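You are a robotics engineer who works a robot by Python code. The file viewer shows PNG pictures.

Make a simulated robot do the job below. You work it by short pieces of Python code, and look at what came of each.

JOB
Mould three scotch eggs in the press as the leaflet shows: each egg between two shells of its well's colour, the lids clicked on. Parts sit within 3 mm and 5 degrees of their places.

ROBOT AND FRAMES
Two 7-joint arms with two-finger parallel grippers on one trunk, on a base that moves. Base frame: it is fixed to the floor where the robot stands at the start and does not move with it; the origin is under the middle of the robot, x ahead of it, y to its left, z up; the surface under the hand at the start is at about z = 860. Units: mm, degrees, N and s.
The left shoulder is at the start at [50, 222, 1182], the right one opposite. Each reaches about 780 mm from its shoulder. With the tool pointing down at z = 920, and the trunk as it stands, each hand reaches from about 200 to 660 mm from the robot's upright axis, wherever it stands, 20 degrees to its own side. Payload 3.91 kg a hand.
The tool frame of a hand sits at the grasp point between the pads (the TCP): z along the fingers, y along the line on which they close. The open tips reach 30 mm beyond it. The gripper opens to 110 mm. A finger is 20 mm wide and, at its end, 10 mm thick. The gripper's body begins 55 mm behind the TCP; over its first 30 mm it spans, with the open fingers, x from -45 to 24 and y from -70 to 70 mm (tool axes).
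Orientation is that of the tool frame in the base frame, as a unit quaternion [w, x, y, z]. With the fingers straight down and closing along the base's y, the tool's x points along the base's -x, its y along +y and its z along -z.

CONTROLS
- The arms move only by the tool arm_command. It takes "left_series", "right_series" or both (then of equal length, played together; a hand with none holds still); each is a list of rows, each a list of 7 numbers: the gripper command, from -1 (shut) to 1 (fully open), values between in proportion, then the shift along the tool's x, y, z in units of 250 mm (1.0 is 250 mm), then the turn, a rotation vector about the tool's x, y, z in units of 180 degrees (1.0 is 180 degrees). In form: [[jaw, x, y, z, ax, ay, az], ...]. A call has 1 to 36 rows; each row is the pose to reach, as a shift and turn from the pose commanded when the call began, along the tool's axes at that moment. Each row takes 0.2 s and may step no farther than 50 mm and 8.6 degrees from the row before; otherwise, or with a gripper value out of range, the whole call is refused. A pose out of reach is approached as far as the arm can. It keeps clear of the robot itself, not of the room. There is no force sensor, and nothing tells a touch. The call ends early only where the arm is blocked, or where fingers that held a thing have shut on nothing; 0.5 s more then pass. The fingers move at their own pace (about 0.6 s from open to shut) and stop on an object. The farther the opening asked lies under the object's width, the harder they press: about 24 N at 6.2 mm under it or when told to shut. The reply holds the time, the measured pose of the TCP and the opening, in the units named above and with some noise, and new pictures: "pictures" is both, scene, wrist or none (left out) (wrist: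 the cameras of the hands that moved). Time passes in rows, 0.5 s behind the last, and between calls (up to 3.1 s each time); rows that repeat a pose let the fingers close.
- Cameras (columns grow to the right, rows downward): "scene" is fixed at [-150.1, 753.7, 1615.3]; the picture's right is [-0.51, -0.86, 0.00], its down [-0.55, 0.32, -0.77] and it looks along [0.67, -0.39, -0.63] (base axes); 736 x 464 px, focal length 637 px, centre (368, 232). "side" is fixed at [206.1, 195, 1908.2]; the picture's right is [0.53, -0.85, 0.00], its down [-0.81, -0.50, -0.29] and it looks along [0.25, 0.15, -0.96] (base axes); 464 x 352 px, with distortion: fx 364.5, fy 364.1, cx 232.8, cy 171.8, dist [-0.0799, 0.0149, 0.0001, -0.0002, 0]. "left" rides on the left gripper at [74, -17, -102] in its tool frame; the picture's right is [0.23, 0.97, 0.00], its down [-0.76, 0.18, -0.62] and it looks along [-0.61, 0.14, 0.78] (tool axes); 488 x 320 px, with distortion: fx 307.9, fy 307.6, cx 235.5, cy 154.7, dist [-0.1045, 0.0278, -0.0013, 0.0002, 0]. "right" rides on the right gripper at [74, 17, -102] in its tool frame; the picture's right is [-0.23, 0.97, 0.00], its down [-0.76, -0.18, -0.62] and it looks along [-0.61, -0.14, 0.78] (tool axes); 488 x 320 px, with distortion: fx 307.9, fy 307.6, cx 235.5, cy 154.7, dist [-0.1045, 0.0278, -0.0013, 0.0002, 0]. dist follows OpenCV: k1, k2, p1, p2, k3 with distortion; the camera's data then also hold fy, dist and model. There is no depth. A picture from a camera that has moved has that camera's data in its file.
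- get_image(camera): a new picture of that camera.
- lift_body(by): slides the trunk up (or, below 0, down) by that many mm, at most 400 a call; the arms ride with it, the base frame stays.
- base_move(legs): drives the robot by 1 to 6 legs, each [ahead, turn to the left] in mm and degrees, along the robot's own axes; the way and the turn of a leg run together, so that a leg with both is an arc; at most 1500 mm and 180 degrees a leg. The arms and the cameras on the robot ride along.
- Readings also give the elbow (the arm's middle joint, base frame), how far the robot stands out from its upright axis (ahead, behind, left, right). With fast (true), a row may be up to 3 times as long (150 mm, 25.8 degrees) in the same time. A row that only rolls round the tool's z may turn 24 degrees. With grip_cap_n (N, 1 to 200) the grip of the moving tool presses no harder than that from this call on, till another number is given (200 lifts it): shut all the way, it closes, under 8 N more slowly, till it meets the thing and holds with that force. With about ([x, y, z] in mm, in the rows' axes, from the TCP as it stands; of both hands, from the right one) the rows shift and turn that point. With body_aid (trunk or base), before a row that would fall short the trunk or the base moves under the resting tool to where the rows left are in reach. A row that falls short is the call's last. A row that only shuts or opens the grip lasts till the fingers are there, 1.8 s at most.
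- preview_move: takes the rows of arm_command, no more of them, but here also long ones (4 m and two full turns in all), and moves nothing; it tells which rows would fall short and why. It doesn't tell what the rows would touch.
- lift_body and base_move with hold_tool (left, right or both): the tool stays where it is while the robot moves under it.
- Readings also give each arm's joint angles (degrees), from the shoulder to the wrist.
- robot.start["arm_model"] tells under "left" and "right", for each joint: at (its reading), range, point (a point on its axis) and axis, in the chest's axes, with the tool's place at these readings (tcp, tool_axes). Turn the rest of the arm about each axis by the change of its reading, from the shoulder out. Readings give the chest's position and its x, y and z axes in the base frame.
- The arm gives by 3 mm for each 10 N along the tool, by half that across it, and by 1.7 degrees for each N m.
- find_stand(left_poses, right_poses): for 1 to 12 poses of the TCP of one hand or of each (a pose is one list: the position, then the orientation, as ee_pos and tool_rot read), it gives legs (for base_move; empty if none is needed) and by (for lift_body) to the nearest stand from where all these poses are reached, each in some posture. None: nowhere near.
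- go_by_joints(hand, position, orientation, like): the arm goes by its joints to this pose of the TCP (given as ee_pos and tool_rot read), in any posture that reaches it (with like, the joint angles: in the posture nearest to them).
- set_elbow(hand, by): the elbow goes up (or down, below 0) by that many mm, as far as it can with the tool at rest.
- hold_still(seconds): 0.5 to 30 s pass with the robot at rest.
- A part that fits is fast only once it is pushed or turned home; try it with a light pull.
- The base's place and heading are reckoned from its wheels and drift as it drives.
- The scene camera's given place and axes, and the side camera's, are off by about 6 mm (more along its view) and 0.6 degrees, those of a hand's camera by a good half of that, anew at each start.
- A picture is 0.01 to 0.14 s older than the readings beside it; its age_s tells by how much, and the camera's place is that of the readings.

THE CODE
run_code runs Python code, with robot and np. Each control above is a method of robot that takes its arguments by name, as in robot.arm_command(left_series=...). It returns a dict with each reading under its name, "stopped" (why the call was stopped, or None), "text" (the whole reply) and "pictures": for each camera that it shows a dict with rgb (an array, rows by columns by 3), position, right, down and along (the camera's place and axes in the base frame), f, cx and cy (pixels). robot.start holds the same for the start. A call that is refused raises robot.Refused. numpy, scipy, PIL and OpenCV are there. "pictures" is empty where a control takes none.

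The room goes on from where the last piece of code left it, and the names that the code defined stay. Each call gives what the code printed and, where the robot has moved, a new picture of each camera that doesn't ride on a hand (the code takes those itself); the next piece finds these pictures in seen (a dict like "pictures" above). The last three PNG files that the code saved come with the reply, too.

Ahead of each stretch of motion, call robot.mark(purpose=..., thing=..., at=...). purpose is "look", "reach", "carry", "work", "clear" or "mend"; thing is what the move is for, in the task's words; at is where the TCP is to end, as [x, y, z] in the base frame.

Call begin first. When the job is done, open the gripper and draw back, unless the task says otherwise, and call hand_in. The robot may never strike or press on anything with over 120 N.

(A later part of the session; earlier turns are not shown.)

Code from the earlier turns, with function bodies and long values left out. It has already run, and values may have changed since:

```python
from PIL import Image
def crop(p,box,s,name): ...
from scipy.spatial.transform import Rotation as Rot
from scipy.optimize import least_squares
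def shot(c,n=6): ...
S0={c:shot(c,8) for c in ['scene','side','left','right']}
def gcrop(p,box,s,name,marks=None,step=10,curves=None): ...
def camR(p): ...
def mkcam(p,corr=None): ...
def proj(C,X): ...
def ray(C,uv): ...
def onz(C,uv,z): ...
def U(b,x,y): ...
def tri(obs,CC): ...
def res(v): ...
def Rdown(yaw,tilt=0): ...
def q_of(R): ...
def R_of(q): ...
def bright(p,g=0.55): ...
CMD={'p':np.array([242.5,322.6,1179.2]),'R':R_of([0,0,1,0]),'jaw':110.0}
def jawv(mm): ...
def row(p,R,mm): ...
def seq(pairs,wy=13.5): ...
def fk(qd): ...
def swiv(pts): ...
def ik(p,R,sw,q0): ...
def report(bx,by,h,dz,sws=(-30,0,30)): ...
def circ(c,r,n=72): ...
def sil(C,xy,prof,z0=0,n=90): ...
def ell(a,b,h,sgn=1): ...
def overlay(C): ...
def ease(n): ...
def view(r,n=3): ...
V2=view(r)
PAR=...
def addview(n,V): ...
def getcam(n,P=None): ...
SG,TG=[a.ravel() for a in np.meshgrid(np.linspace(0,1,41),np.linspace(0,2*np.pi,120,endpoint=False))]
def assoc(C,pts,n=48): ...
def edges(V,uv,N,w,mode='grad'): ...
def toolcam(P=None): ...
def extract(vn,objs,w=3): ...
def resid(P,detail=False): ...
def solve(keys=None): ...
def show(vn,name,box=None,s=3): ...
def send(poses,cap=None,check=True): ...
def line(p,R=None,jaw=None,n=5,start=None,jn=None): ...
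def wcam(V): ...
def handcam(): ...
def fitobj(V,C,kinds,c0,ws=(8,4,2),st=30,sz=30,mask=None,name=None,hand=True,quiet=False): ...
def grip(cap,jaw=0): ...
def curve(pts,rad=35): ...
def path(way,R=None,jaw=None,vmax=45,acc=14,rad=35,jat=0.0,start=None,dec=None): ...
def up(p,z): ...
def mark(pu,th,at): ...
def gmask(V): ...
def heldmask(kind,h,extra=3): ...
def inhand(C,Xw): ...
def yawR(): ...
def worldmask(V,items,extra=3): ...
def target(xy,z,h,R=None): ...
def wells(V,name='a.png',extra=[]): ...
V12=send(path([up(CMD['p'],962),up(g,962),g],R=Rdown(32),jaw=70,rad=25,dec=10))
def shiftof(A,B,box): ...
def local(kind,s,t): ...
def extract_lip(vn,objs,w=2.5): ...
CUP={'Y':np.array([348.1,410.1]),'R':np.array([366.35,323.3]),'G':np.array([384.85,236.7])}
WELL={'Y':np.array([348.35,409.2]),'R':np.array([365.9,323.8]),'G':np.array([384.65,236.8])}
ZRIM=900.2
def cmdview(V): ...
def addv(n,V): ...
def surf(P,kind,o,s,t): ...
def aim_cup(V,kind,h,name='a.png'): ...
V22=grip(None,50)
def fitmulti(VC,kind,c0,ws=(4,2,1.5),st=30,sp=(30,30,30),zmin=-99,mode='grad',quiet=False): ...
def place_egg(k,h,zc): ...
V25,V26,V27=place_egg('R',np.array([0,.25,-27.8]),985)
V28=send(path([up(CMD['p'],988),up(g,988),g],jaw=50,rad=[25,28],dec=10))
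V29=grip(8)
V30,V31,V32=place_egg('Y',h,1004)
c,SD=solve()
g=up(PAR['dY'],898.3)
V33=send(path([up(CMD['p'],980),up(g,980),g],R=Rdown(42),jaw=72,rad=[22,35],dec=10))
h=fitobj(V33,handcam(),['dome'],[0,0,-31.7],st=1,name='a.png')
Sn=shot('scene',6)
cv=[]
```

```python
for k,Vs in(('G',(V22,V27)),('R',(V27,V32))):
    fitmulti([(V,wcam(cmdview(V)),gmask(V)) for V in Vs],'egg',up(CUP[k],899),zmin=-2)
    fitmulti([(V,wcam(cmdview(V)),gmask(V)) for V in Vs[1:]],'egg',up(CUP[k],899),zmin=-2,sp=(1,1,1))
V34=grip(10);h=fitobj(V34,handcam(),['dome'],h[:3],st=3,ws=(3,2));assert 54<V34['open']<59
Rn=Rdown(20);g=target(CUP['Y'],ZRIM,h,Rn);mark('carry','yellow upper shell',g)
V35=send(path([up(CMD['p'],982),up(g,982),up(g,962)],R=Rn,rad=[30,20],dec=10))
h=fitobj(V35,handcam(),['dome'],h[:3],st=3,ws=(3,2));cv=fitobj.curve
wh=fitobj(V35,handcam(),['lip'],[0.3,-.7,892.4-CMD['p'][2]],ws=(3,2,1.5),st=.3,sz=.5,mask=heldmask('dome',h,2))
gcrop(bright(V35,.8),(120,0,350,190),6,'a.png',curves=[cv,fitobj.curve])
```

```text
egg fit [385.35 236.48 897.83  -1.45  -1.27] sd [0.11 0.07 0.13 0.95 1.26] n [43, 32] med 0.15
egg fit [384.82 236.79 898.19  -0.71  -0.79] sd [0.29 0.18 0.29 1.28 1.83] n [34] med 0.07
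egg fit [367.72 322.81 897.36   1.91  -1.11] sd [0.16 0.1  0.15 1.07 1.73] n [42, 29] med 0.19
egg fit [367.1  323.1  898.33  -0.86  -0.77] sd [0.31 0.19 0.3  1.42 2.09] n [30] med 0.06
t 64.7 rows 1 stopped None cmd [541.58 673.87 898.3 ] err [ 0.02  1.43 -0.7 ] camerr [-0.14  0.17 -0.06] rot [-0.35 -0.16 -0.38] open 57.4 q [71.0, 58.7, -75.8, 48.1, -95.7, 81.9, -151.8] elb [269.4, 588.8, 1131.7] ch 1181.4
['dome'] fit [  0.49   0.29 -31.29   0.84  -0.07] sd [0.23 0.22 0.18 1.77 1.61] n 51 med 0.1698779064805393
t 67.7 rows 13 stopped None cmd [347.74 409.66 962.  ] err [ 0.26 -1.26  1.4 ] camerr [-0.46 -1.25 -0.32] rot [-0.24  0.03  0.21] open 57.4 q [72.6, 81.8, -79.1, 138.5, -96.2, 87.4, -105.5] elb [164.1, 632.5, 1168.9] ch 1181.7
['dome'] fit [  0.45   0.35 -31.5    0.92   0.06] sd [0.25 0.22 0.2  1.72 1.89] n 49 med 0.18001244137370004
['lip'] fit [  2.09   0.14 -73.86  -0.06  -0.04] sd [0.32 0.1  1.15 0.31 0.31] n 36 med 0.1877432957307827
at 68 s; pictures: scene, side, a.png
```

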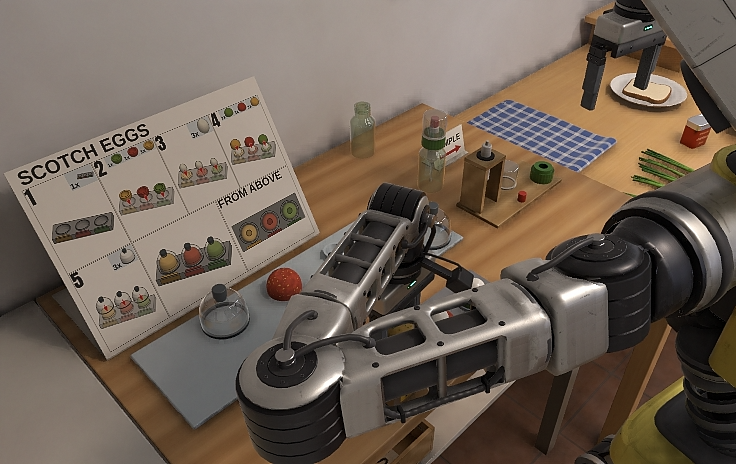

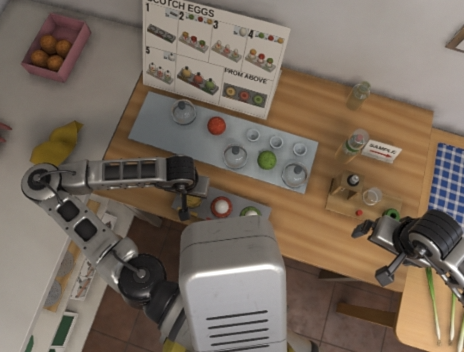

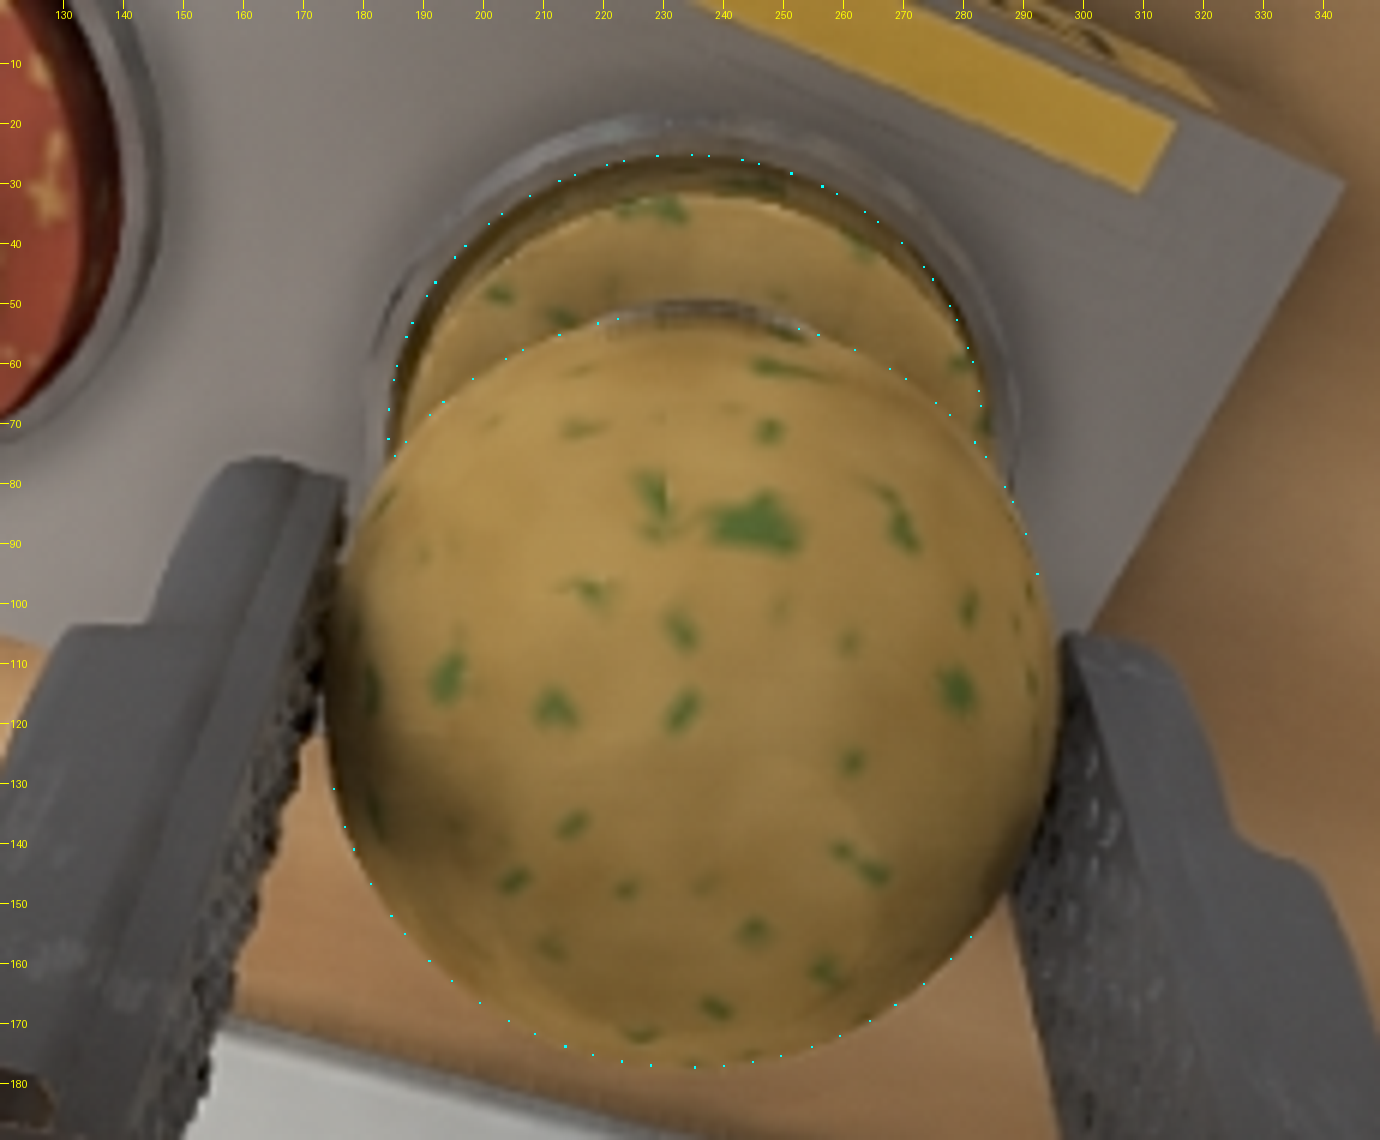

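```python
def fitxy(V,C,kind,c0,mask=None,ws=(3,2,1.5),mode='up',L0=None,quiet=False):
    v=np.array(c0[:2],float);z=c0[2];m=gmask(V)
    if mask is not None: m=m|mask
    L0=local(kind,SG,TG) if L0 is None else L0
    for w in ws:
        i,uv,N=assoc(C,L0+np.r_[v,z],72);q,ok=edges(V,uv,N,w,mode)
        ok&=(uv[:,0]>4)&(uv[:,0]<483)&(uv[:,1]>4)&(m[np.clip(uv[:,1].astype(int),0,319),np.clip(uv[:,0].astype(int),0,487)]==0)
        s=least_squares(lambda v:((proj(C,L0[i][ok]+np.r_[v,z])-q[ok])*N[ok]).sum(1)/.4,v,loss='soft_l1');v=s.x
    fitxy.curve=proj(C,L0[i][ok]+np.r_[v,z])
    if not quiet: print(kind,'xy',v,'z %.1f'%z,'n',ok.sum(),'med %.2f'%(np.median(abs(s.fun))*.4))
    return np.r_[v,z]
def cmdframe(V,hp): p,R=V['cmd'];return p+(R*Rot.from_matrix(np.diag([-1.,1,-1]))).apply(hp[:3])
wh=fitxy(V35,handcam(),'lip',[1,0,892.4-CMD['p'][2]],heldmask('dome',h,2));print(cmdframe(V35,wh))
V36=send(line(up(CMD['p'],ZRIM+31.4-.2)+[.15,.2,0],n=5));h=fitobj(V36,handcam(),['dome'],h[:3],st=3,ws=(3,2))
mark('clear','yellow upper shell',CMD['p'])
V37=grip(None,70)
def check_dome(V,name='a.png'):
    hd=fitmulti([(V,handcam(),gmask(V))],'dome',[0,0.3,-31.5],zmin=.5,st=3)
    wh=fitxy(V,handcam(),'lip',[0,0,892.4-V['cmd'][0][2]],heldmask('dome',hd,1));print('dome',cmdframe(V,hd),'well',cmdframe(V,wh))
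    gcrop(bright(V,.8),(120,10,350,190),6,name,curves=fitmulti.curves+[fitxy.curve])
check_dome(V37)
```

```text
lip xy [0.81 0.33] z -69.6 n 35 med 0.09
[348.39 410.25 892.4 ]
t 68.8 rows 5 stopped None cmd [347.89 409.86 931.4 ] err [ 0.11 -0.06  0.9 ] camerr [0.51 0.94 1.28] rot [-0.28  0.02  0.08] open 57.4 q [68.2, 81.1, -81.9, 137.1, -102.0, 83.1, -105.6] elb [165.4, 627.7, 1160.0] ch 1181.7
['dome'] fit [ -0.73  -0.35 -30.16  -2.12   0.03] sd [0.39 0.37 0.26 2.76 2.5 ] n 49 med 0.2965523030575584
t 69.4 rows 1 stopped None cmd [347.89 409.86 931.4 ] err [-0.29  0.64 -0.4 ] camerr [ 0.18  0.61 -0.66] rot [-0.23 -0.01  0.06] open 69.7 q [68.0, 81.1, -82.1, 137.1, -102.3, 82.9, -105.5] elb [165.4, 627.7, 1160.0] ch 1181.6
dome fit [  0.22   0.33 -29.54   1.34  -2.81] sd [0.5  0.25 0.3  1.74 4.44] n [40] med 0.14
lip xy [ 0.17 -0.8 ] z -39.0 n 33 med 0.12
dome [347.98 410.24 901.86] well [348.33 409.17 892.4 ]
at 69 s; pictures: scene, side, a.png
```

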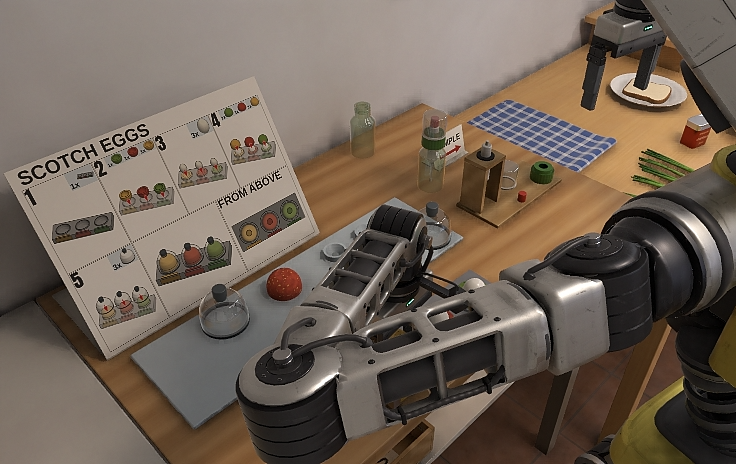

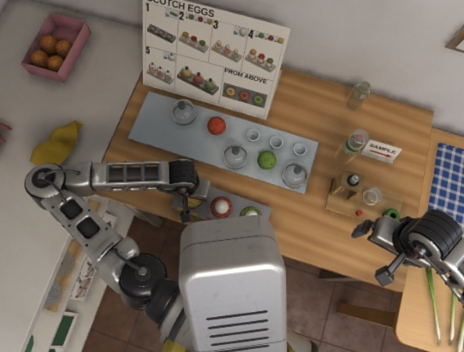

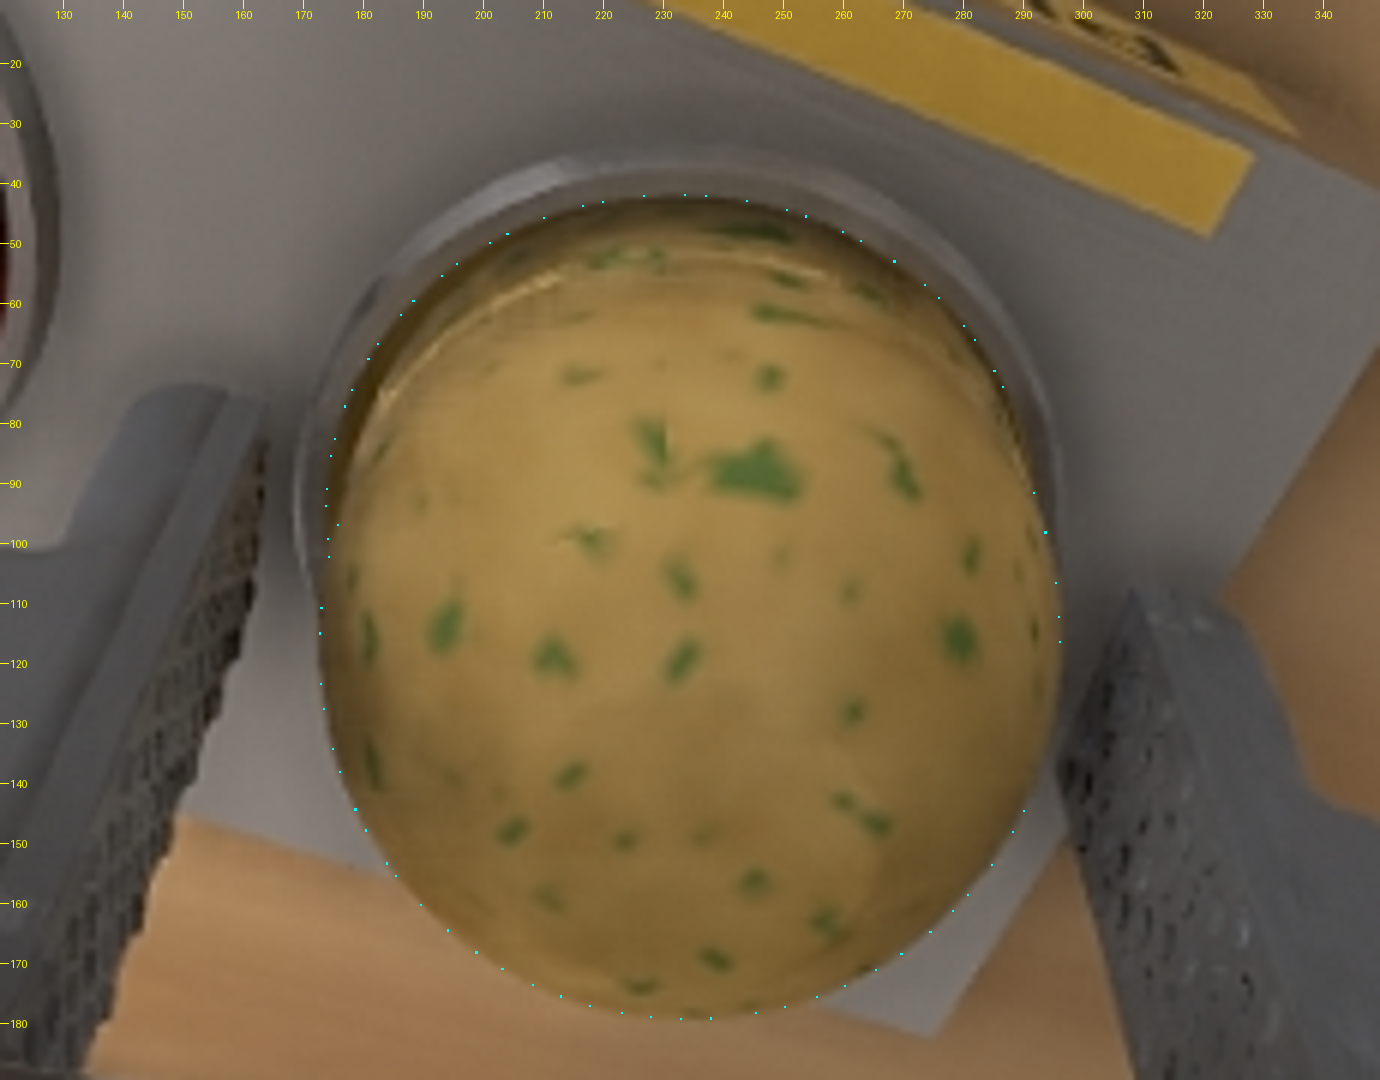

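```python
def pick_dome(o,nm,yaw):
    g=up(PAR[o],898.4);mark('reach',nm,g)
    Va=send(path([up(CMD['p'],982),up(g,982),g],R=Rdown(yaw),jaw=70,rad=[18,30],dec=10))
    h=fitobj(Va,handcam(),['dome'],[0,0,-31.7],st=1,name='a.png')
    assert np.abs(h[:2]).max()<2.5 and -33<h[2]<-30.3
    Vb=grip(10);h=fitobj(Vb,handcam(),['dome'],h[:3],st=3,ws=(3,2));assert 54<Vb['open']<59
    return Va,Vb,h
def place_dome(k,nm,h):
    Rn=Rdown(20);g=target(CUP[k],ZRIM+.3,h,Rn);mark('carry',nm,g)
    Va=send(path([up(CMD['p'],984),up(g,984),up(g,962)],R=Rn,rad=[25,20],dec=10))
    h=fitobj(Va,handcam(),['dome'],h[:3],st=3,ws=(3,2))
    wh=fitxy(Va,handcam(),'lip',[0,0,892.4-CMD['p'][2]],heldmask('dome',h,2));w=cmdframe(Va,wh);print('well',w,WELL[k])
    d=.4*(w[:2]-WELL[k]);g2=target(CUP[k]+d,ZRIM+.3,h);g2[2]=g[2]
    assert np.abs(g2-g).max()<1.5 and np.abs(h[3:]).max()<3.5
    Vb=send(line(g2,n=5));mark('clear',nm,CMD['p']);Vc=grip(None,70);check_dome(Vc,'b.png');return Va,Vb,Vc
CUP['R']=np.array([366.5,322.9]);WELL['R']=np.array([366.1,323.4]);CUP['G']=np.array([384.8,236.8])
V38,V39,h=pick_dome('dR','red upper shell',60)
```

```text
t 72.2 rows 12 stopped None cmd [579.98 475.08 898.4 ] err [-0.08  0.52 -0.8 ] camerr [-0.6  -0.48 -1.11] rot [-0.01 -0.02 -0.05] open 69.7 q [72.5, 49.5, -79.7, 73.2, -99.9, 83.8, -98.9] elb [307.4, 557.8, 1124.7] ch 1181.8
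['dome'] fit [ -0.08   0.94 -31.23  -0.12   0.22] sd [0.14 0.1  0.15 0.74 0.82] n 67 med 0.1315199411583936
t 73.5 rows 1 stopped None cmd [579.98 475.08 898.4 ] err [-0.18  0.72 -0.8 ] camerr [-0.68 -0.35 -1.09] rot [ 0.   -0.04 -0.04] open 56.5 q [72.5, 49.5, -79.7, 73.2, -99.9, 83.8, -98.9] elb [307.4, 557.8, 1124.7] ch 1181.8
['dome'] fit [ -0.16   0.25 -31.29  -0.26   0.06] sd [0.21 0.19 0.19 1.52 1.27] n 51 med 0.12485101510284642
at 74 s; pictures: scene, side, a.png
```

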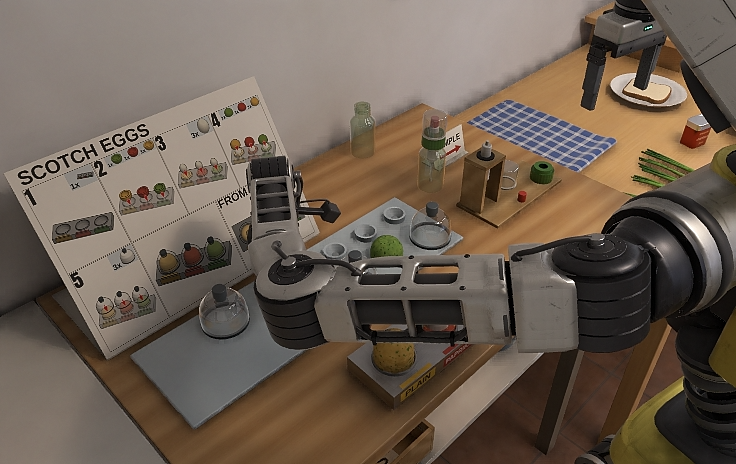

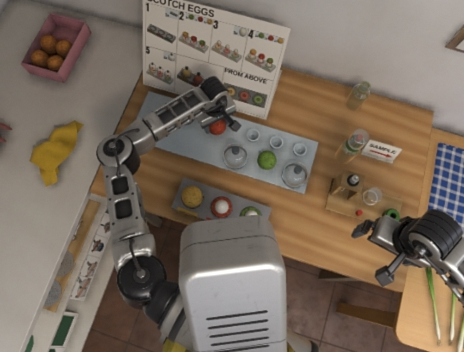

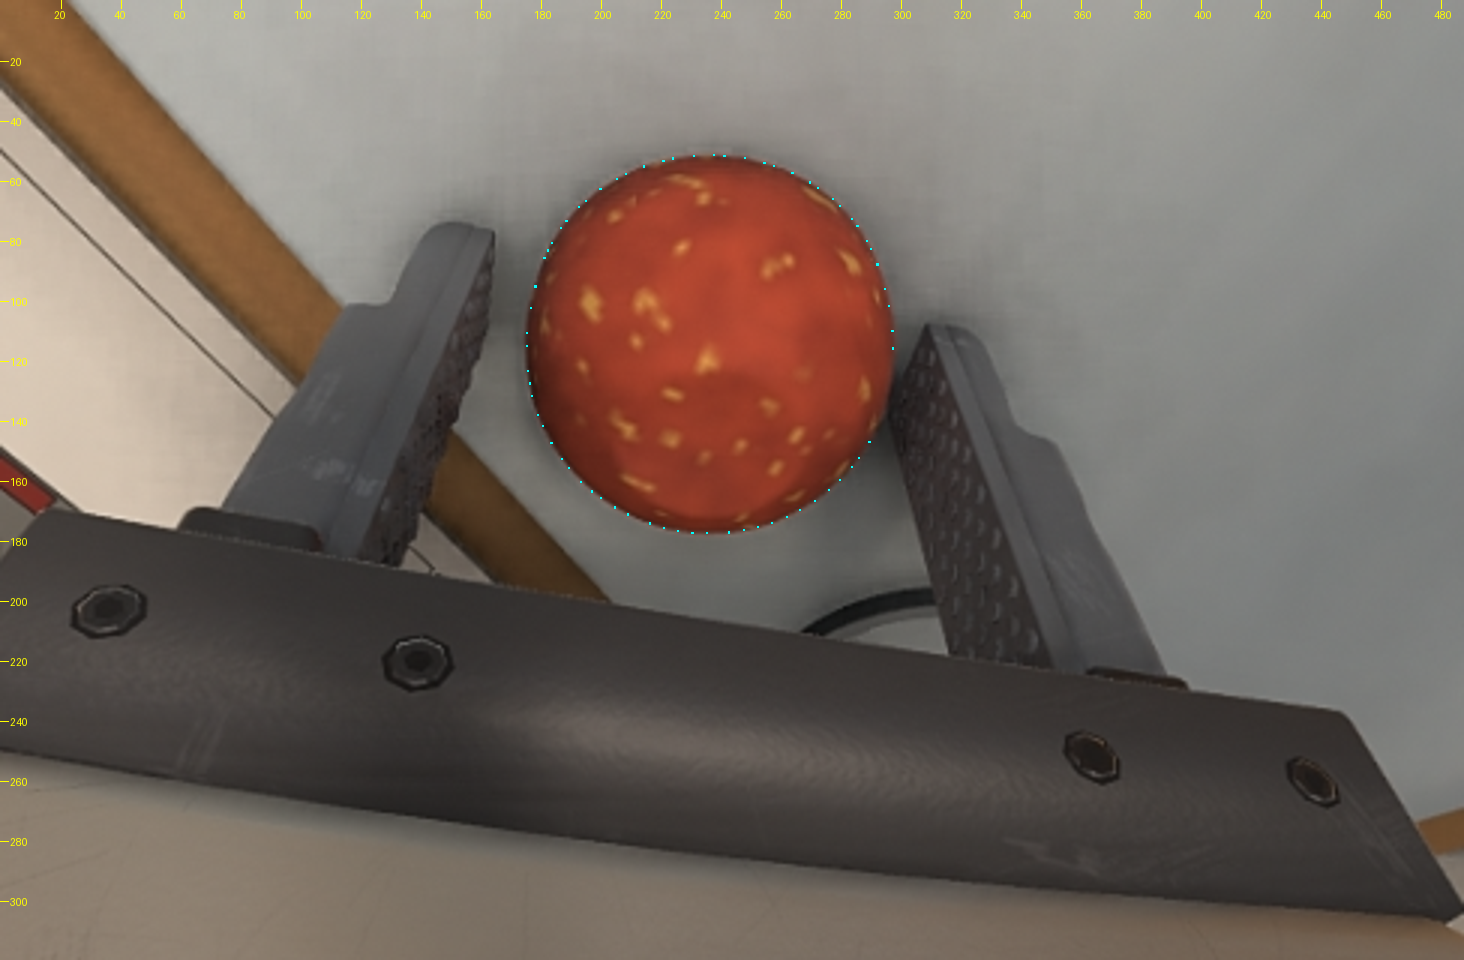

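```python
V40,V41,V42=place_dome('R','red upper shell',h)
def fclear(c,yaw,op,obs):
    out=[]
    for k,r_ in obs:
        d=Rot.from_euler('z',-yaw,degrees=True).apply(np.r_[PAR[k]-c,0]);dx=max(abs(d[0])-10.5,0);dy=max(abs(d[1])-op/2-19,op/2-abs(d[1]),0);out.append(np.hypot(dx,dy)-r_)
    return np.array(out)
for yaw in range(-10,80,10): print(yaw,fclear(PAR['dG'],yaw,70,[('k2',38),('k3',38),('e1',21),('e2',21),('e3',21)]))
```

```text
t 76.2 rows 12 stopped None cmd [366.73 322.72 962.  ] err [-1.03 -0.62 -1.4 ] camerr [0.32 0.42 0.31] rot [ 0.05  0.03 -0.15] open 56.5 q [74.0, 60.2, -80.0, 136.6, -98.3, 93.0, -86.7] elb [263.4, 590.9, 1138.6] ch 1182.0
['dome'] fit [  0.01   0.36 -31.43   0.81  -0.82] sd [0.29 0.25 0.22 1.78 1.99] n 49 med 0.15447750184226233
lip xy [0.16 0.43] z -69.6 n 36 med 0.08
well [366.74 323.18 892.4 ] [366.1 323.4]
t 77.5 rows 5 stopped None cmd [366.86 322.46 931.79] err [ 0.94  0.44 -0.59] camerr [ 0.23 -0.66  0.97] rot [ 0.06 -0.01 -0.11] open 56.5 q [70.0, 60.0, -82.8, 135.4, -104.2, 89.9, -87.3] elb [262.0, 592.5, 1125.5] ch 1182.0
t 78.1 rows 1 stopped None cmd [366.86 322.46 931.79] err [ 0.94  0.44 -0.69] camerr [ 0.35 -0.65  0.99] rot [ 0.06 -0.02 -0.1 ] open 70.5 q [70.0, 60.0, -82.8, 135.4, -104.3, 89.9, -87.3] elb [262.0, 592.5, 1125.5] ch 1182.0
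dome fit [ -0.37   0.18 -30.85   0.27  -2.37] sd [0.59 0.29 0.24 2.   4.55] n [42] med 0.11
lip xy [-0.39  0.6 ] z -39.4 n 35 med 0.09
dome [366.46 322.51 900.93] well [366.29 322.9  892.4 ]
-10 [12.98  0.71 16.41 35.18 61.03]
0 [ 6.64  1.7  22.24 41.47 51.86]
10 [ 3.19  0.81 30.2  39.2  43.57]
20 [ 3.44  1.92 39.26 32.86 36.82]
30 [ 3.52  6.63 47.82 26.51 32.45]
40 [ 3.11 13.84 54.31 20.21 31.2 ]
50 [ 6.37 22.51 60.65 12.7  32.18]
60 [12.59 31.66 64.7   3.85 31.17]
70 [20.68 38.88 58.33 -5.13 32.63]
at 78 s; pictures: scene, side, b.png
```

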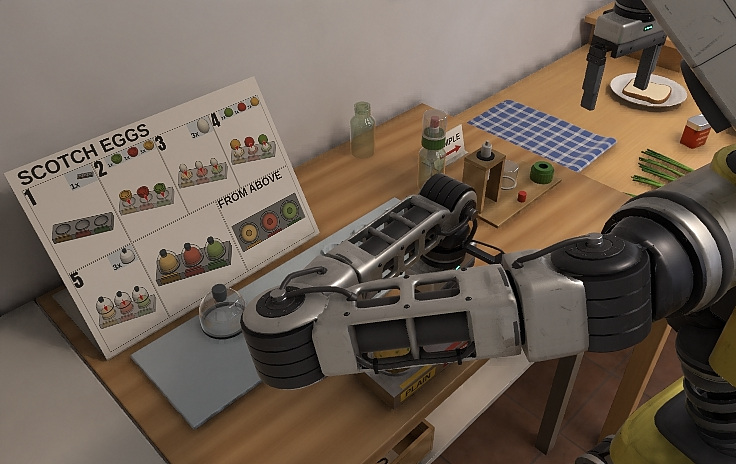

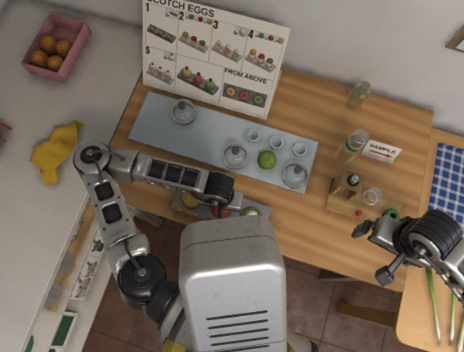

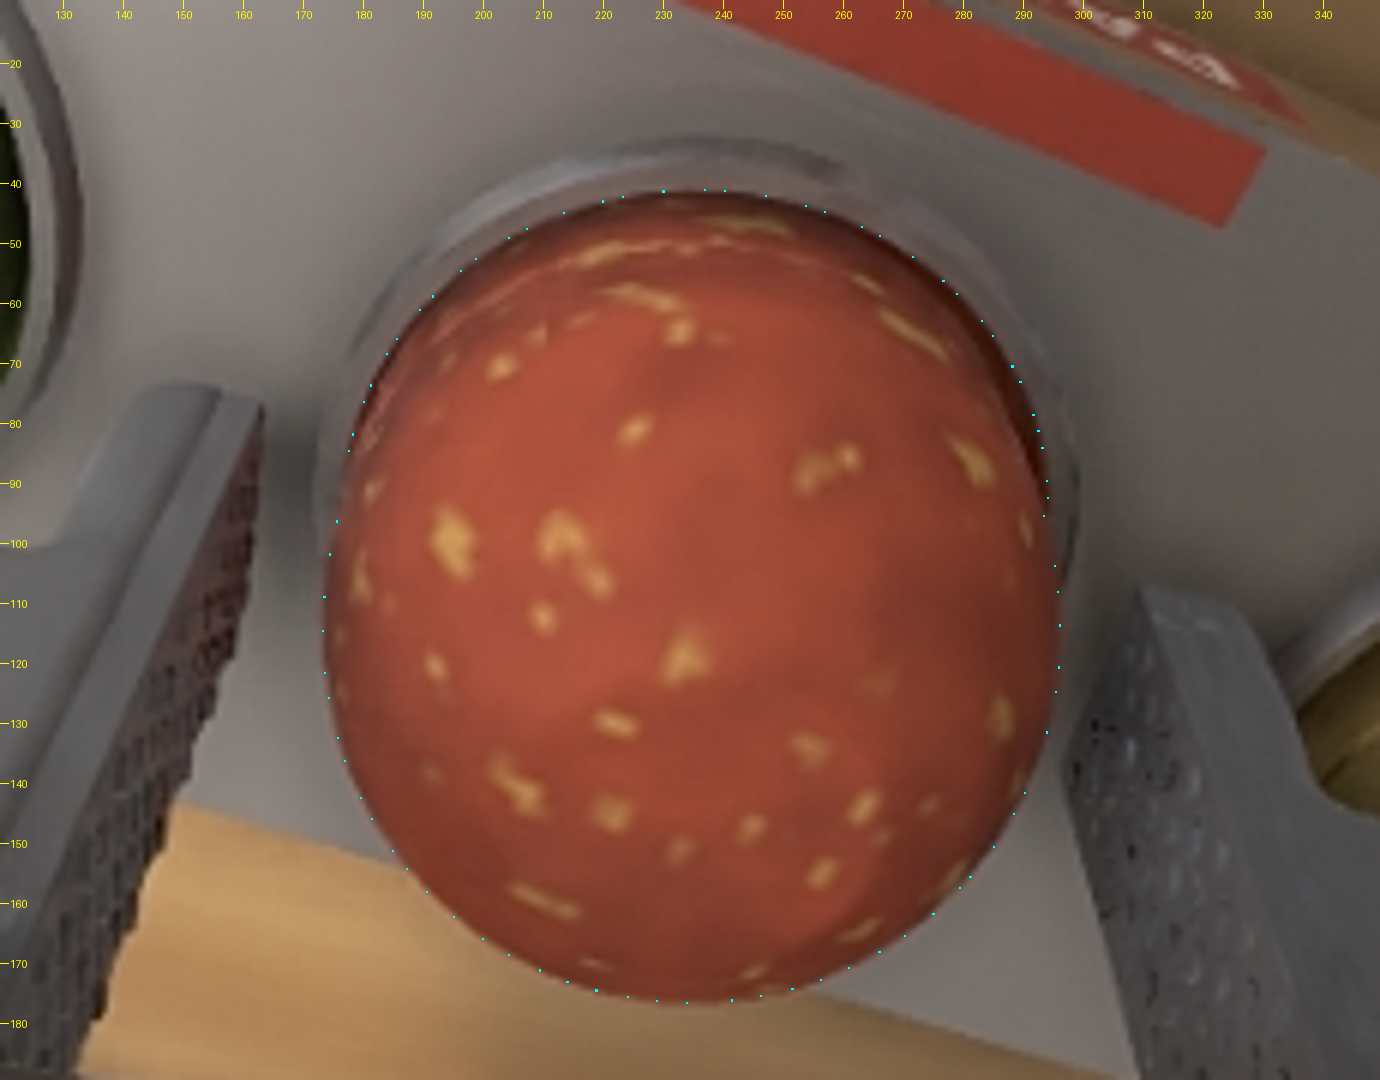

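```python
V43,V44,h=pick_dome('dG','green upper shell',57)
V45,V46,V47=place_dome('G','green upper shell',h)
gcrop(bright(V47,.8),(0,0,488,260),3,'c.png')
```

```text
t 80.8 rows 11 stopped None cmd [564.   285.45 898.4 ] err [-0.5   0.35 -0.7 ] camerr [ 0.12  0.85 -0.2 ] rot [-0.18 -0.07 -0.24] open 70.5 q [73.2, 32.5, -82.5, 84.3, -103.8, 86.8, -74.1] elb [361.4, 490.2, 1107.1] ch 1181.3
['dome'] fit [ -0.7   -0.28 -31.2    0.14   0.29] sd [0.14 0.1  0.14 0.72 0.85] n 72 med 0.11362230092147044
t 81.9 rows 1 stopped None cmd [564.   285.45 898.4 ] err [-0.4   0.35 -0.9 ] camerr [ 0.13  0.87 -0.38] rot [-0.17 -0.07 -0.24] open 56.0 q [73.2, 32.5, -82.5, 84.3, -103.8, 86.8, -74.1] elb [361.4, 490.2, 1107.1] ch 1181.3
['dome'] fit [ -0.59   0.36 -31.12   0.51   0.07] sd [0.2  0.17 0.19 1.39 1.24] n 51 med 0.09427819634210338
t 84.6 rows 11 stopped None cmd [385.48 236.66 962.  ] err [-0.48 -1.06  1.1 ] camerr [ 0.57 -0.6  -0.25] rot [0.01 0.14 0.12] open 56.0 q [75.7, 39.3, -81.6, 128.4, -99.1, 96.3, -74.3] elb [344.7, 520.1, 1124.4] ch 1181.3
['dome'] fit [ -0.68   0.37 -31.26   1.01   0.87] sd [0.28 0.21 0.23 1.57 1.85] n 51 med 0.1782923364143985
lip xy [-0.97  0.82] z -69.6 n 36 med 0.05
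well [384.29 237.1  892.4 ] [384.65 236.8 ]
t 85.8 rows 5 stopped None cmd [385.42 236.8  931.62] err [ 0.78 -0.2   0.28] camerr [ 0.46 -0.87  0.32] rot [ 0.05 -0.    0.03] open 56.0 q [72.3, 39.6, -84.6, 127.4, -104.4, 93.5, -75.4] elb [337.1, 519.4, 1108.3] ch 1181.4
t 86.8 rows 1 stopped None cmd [385.42 236.8  931.62] err [ 0.88 -0.1   0.18] camerr [ 0.54 -0.77  0.21] rot [0.04 0.   0.04] open 69.8 q [72.3, 39.6, -84.6, 127.4, -104.4, 93.5, -75.4] elb [337.1, 519.4, 1108.3] ch 1181.3
dome fit [ -0.65   0.09 -30.79  -0.05  -2.48] sd [0.94 0.38 0.57 2.72 6.26] n [35] med 0.12
lip xy [-1.47  0.71] z -39.2 n 35 med 0.08
dome [384.78 236.67 900.83] well [383.79 236.96 892.4 ]
at 87 s; pictures: scene, side, a.png, b.png, c.png
```

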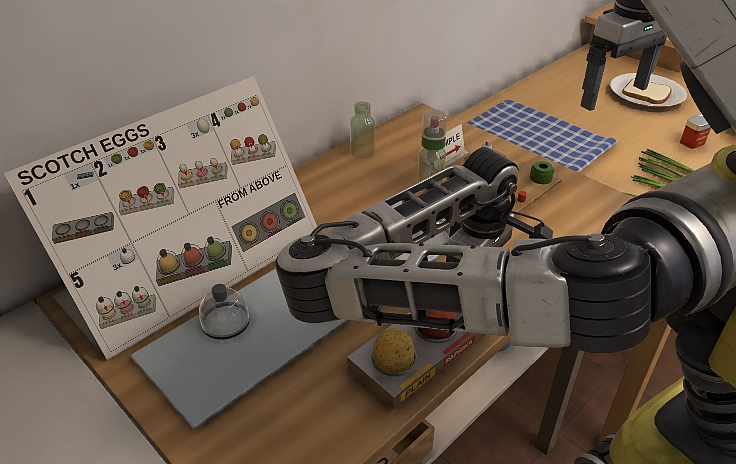

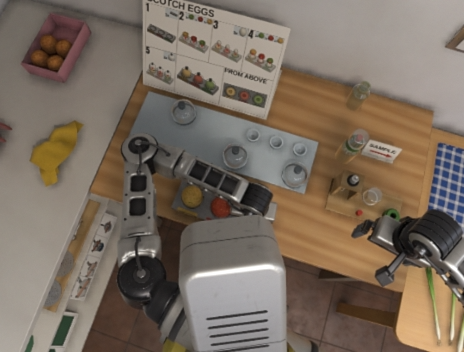

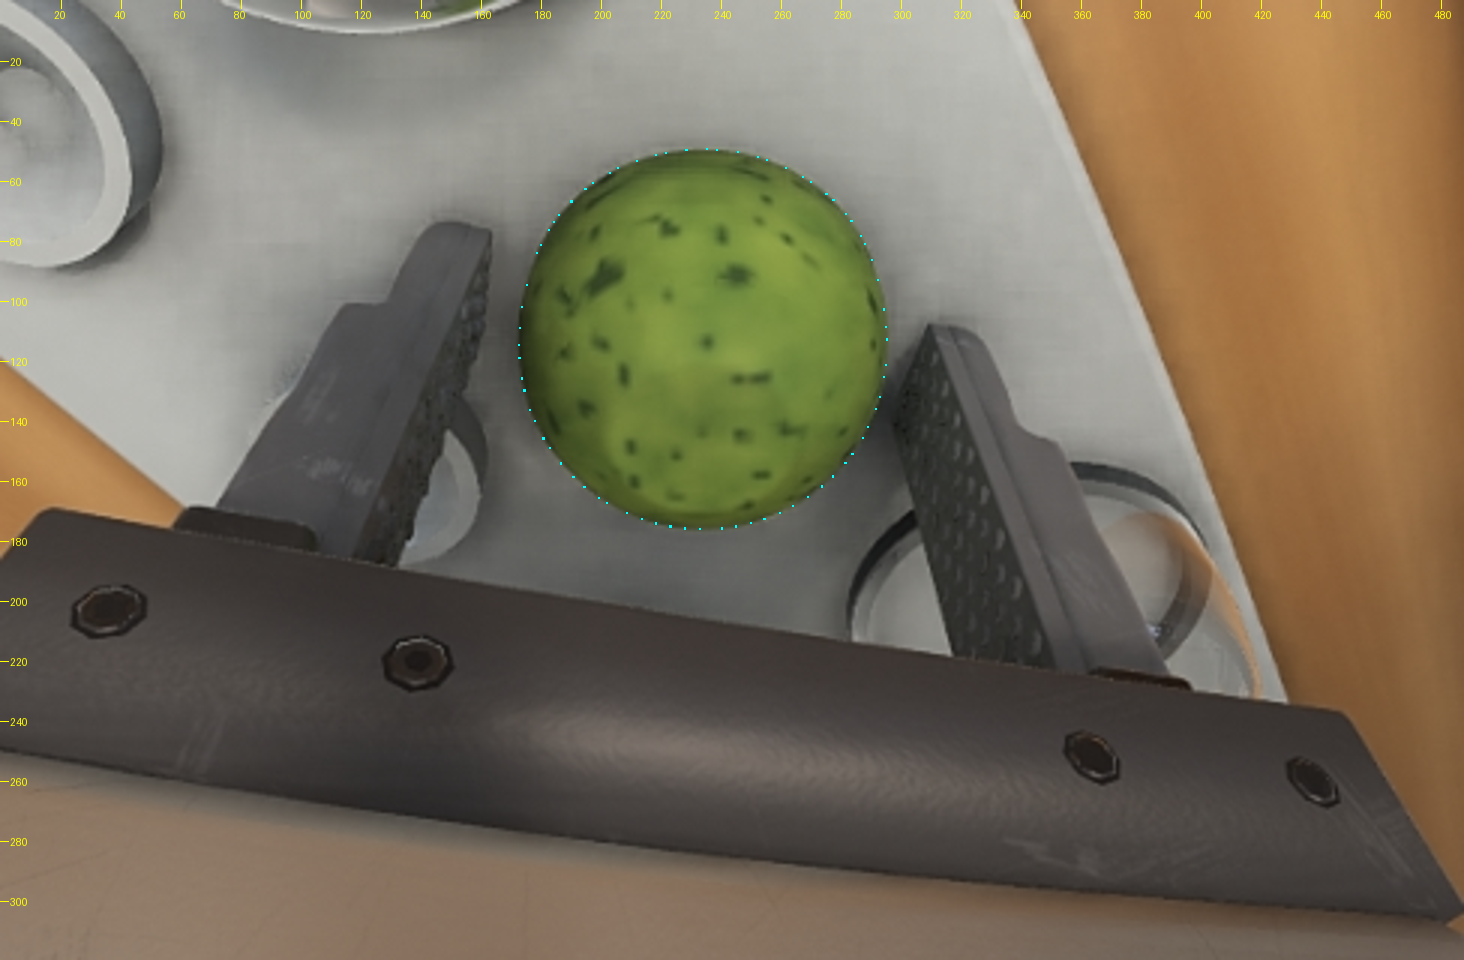

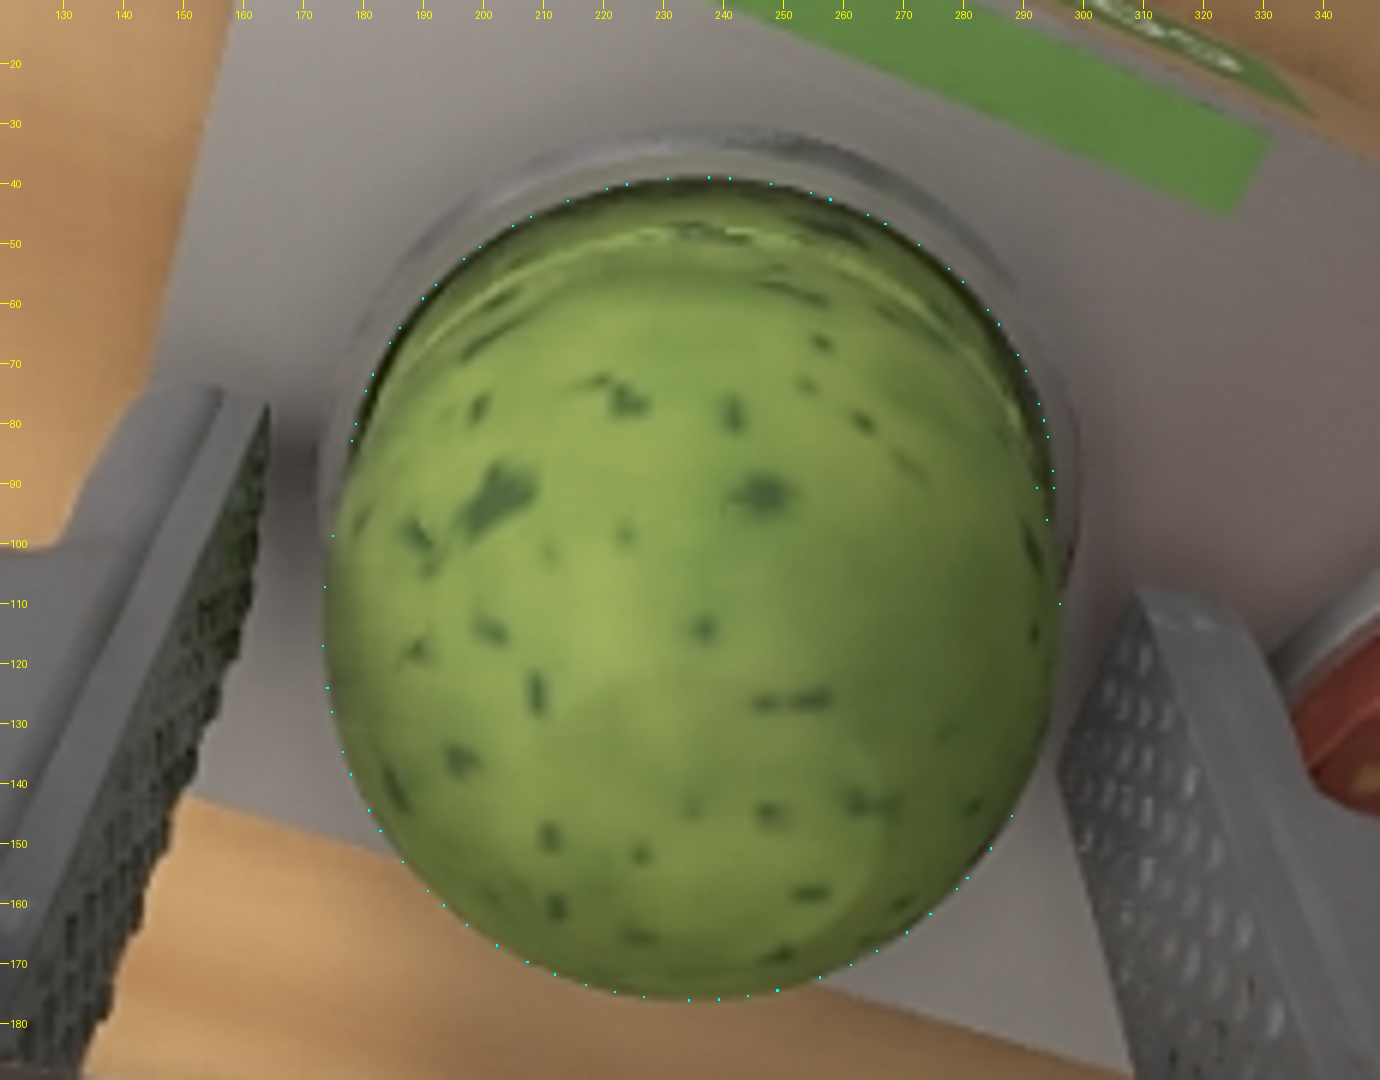

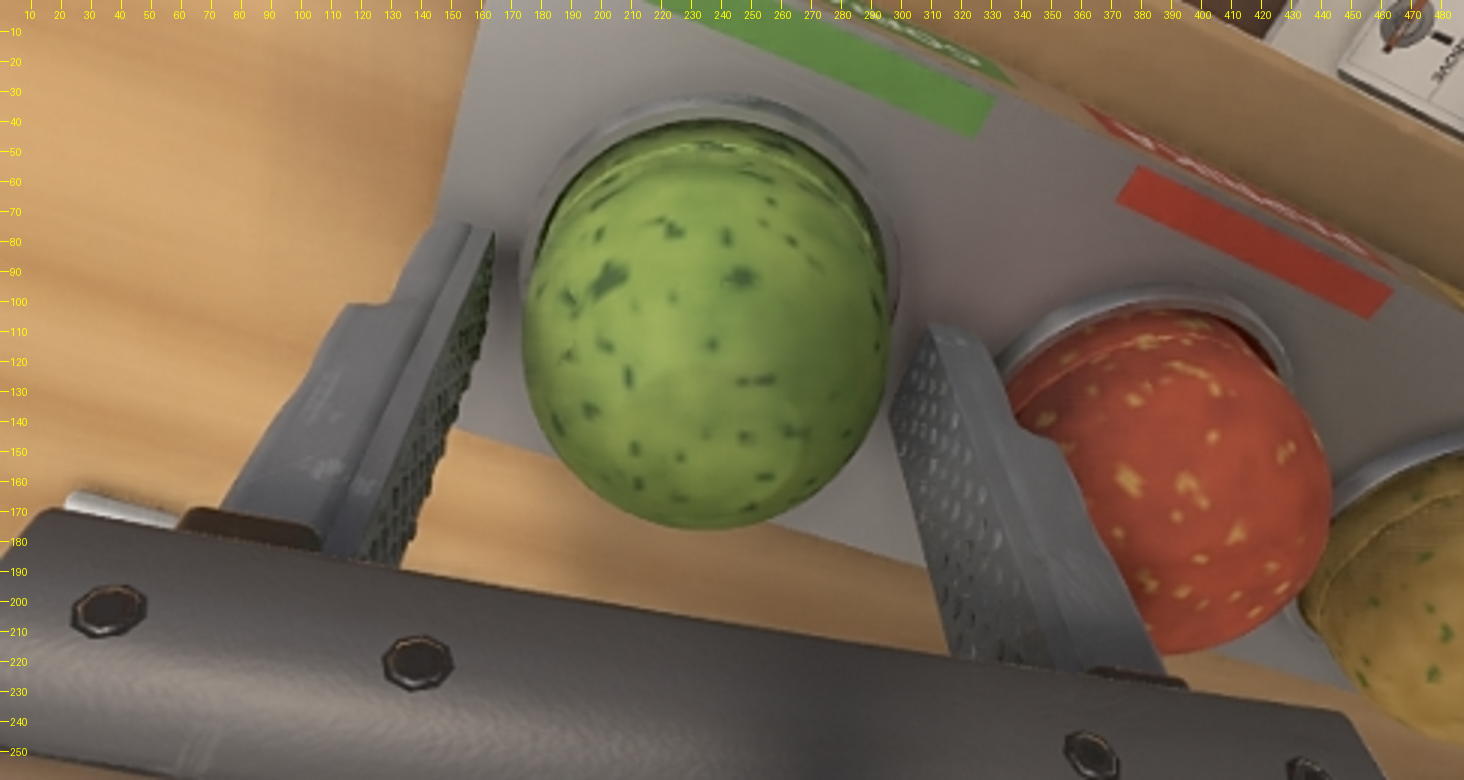

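```python
zt=PAR['zt'][0];zk=PAR['zk'][0]
def lidcv(C,xy,z0):
    return [proj(C,circ(up(xy,z0+z),r_,n)) for r_,z,n in((36.5,0,60),(36.5,4,60),(11,70.4,24),(11,58,24),(9,50,24))]
ims=[]
for V,C,box,o in((V2,getcam('v2'),(120,70,240,200),'k1'),(V12,getcam('v12'),(0,60,120,190),'k1')):
    ims+=[gcrop(bright(V,.7),box,6,None),gcrop(bright(V,.7),box,6,None,curves=lidcv(C,PAR[o],zt))]
for nm,pr in(('a.png',ims[:2]),('b.png',ims[2:])):
    im=Image.new('RGB',(1440,780));im.paste(pr[0],(0,0));im.paste(pr[1],(720,0));im.save(nm)
pr=[gcrop(bright(S0['scene'],.6),(325,243,385,308),12,None),gcrop(bright(S0['scene'],.6),(325,243,385,308),12,None,curves=lidcv(getcam('scene'),PAR['k2'],zt))]
im=Image.new('RGB',(1440,780));im.paste(pr[0],(0,0));im.paste(pr[1],(720,0));im.save('c.png')
```

```text
at 87 s; pictures: a.png, b.png, c.png
```

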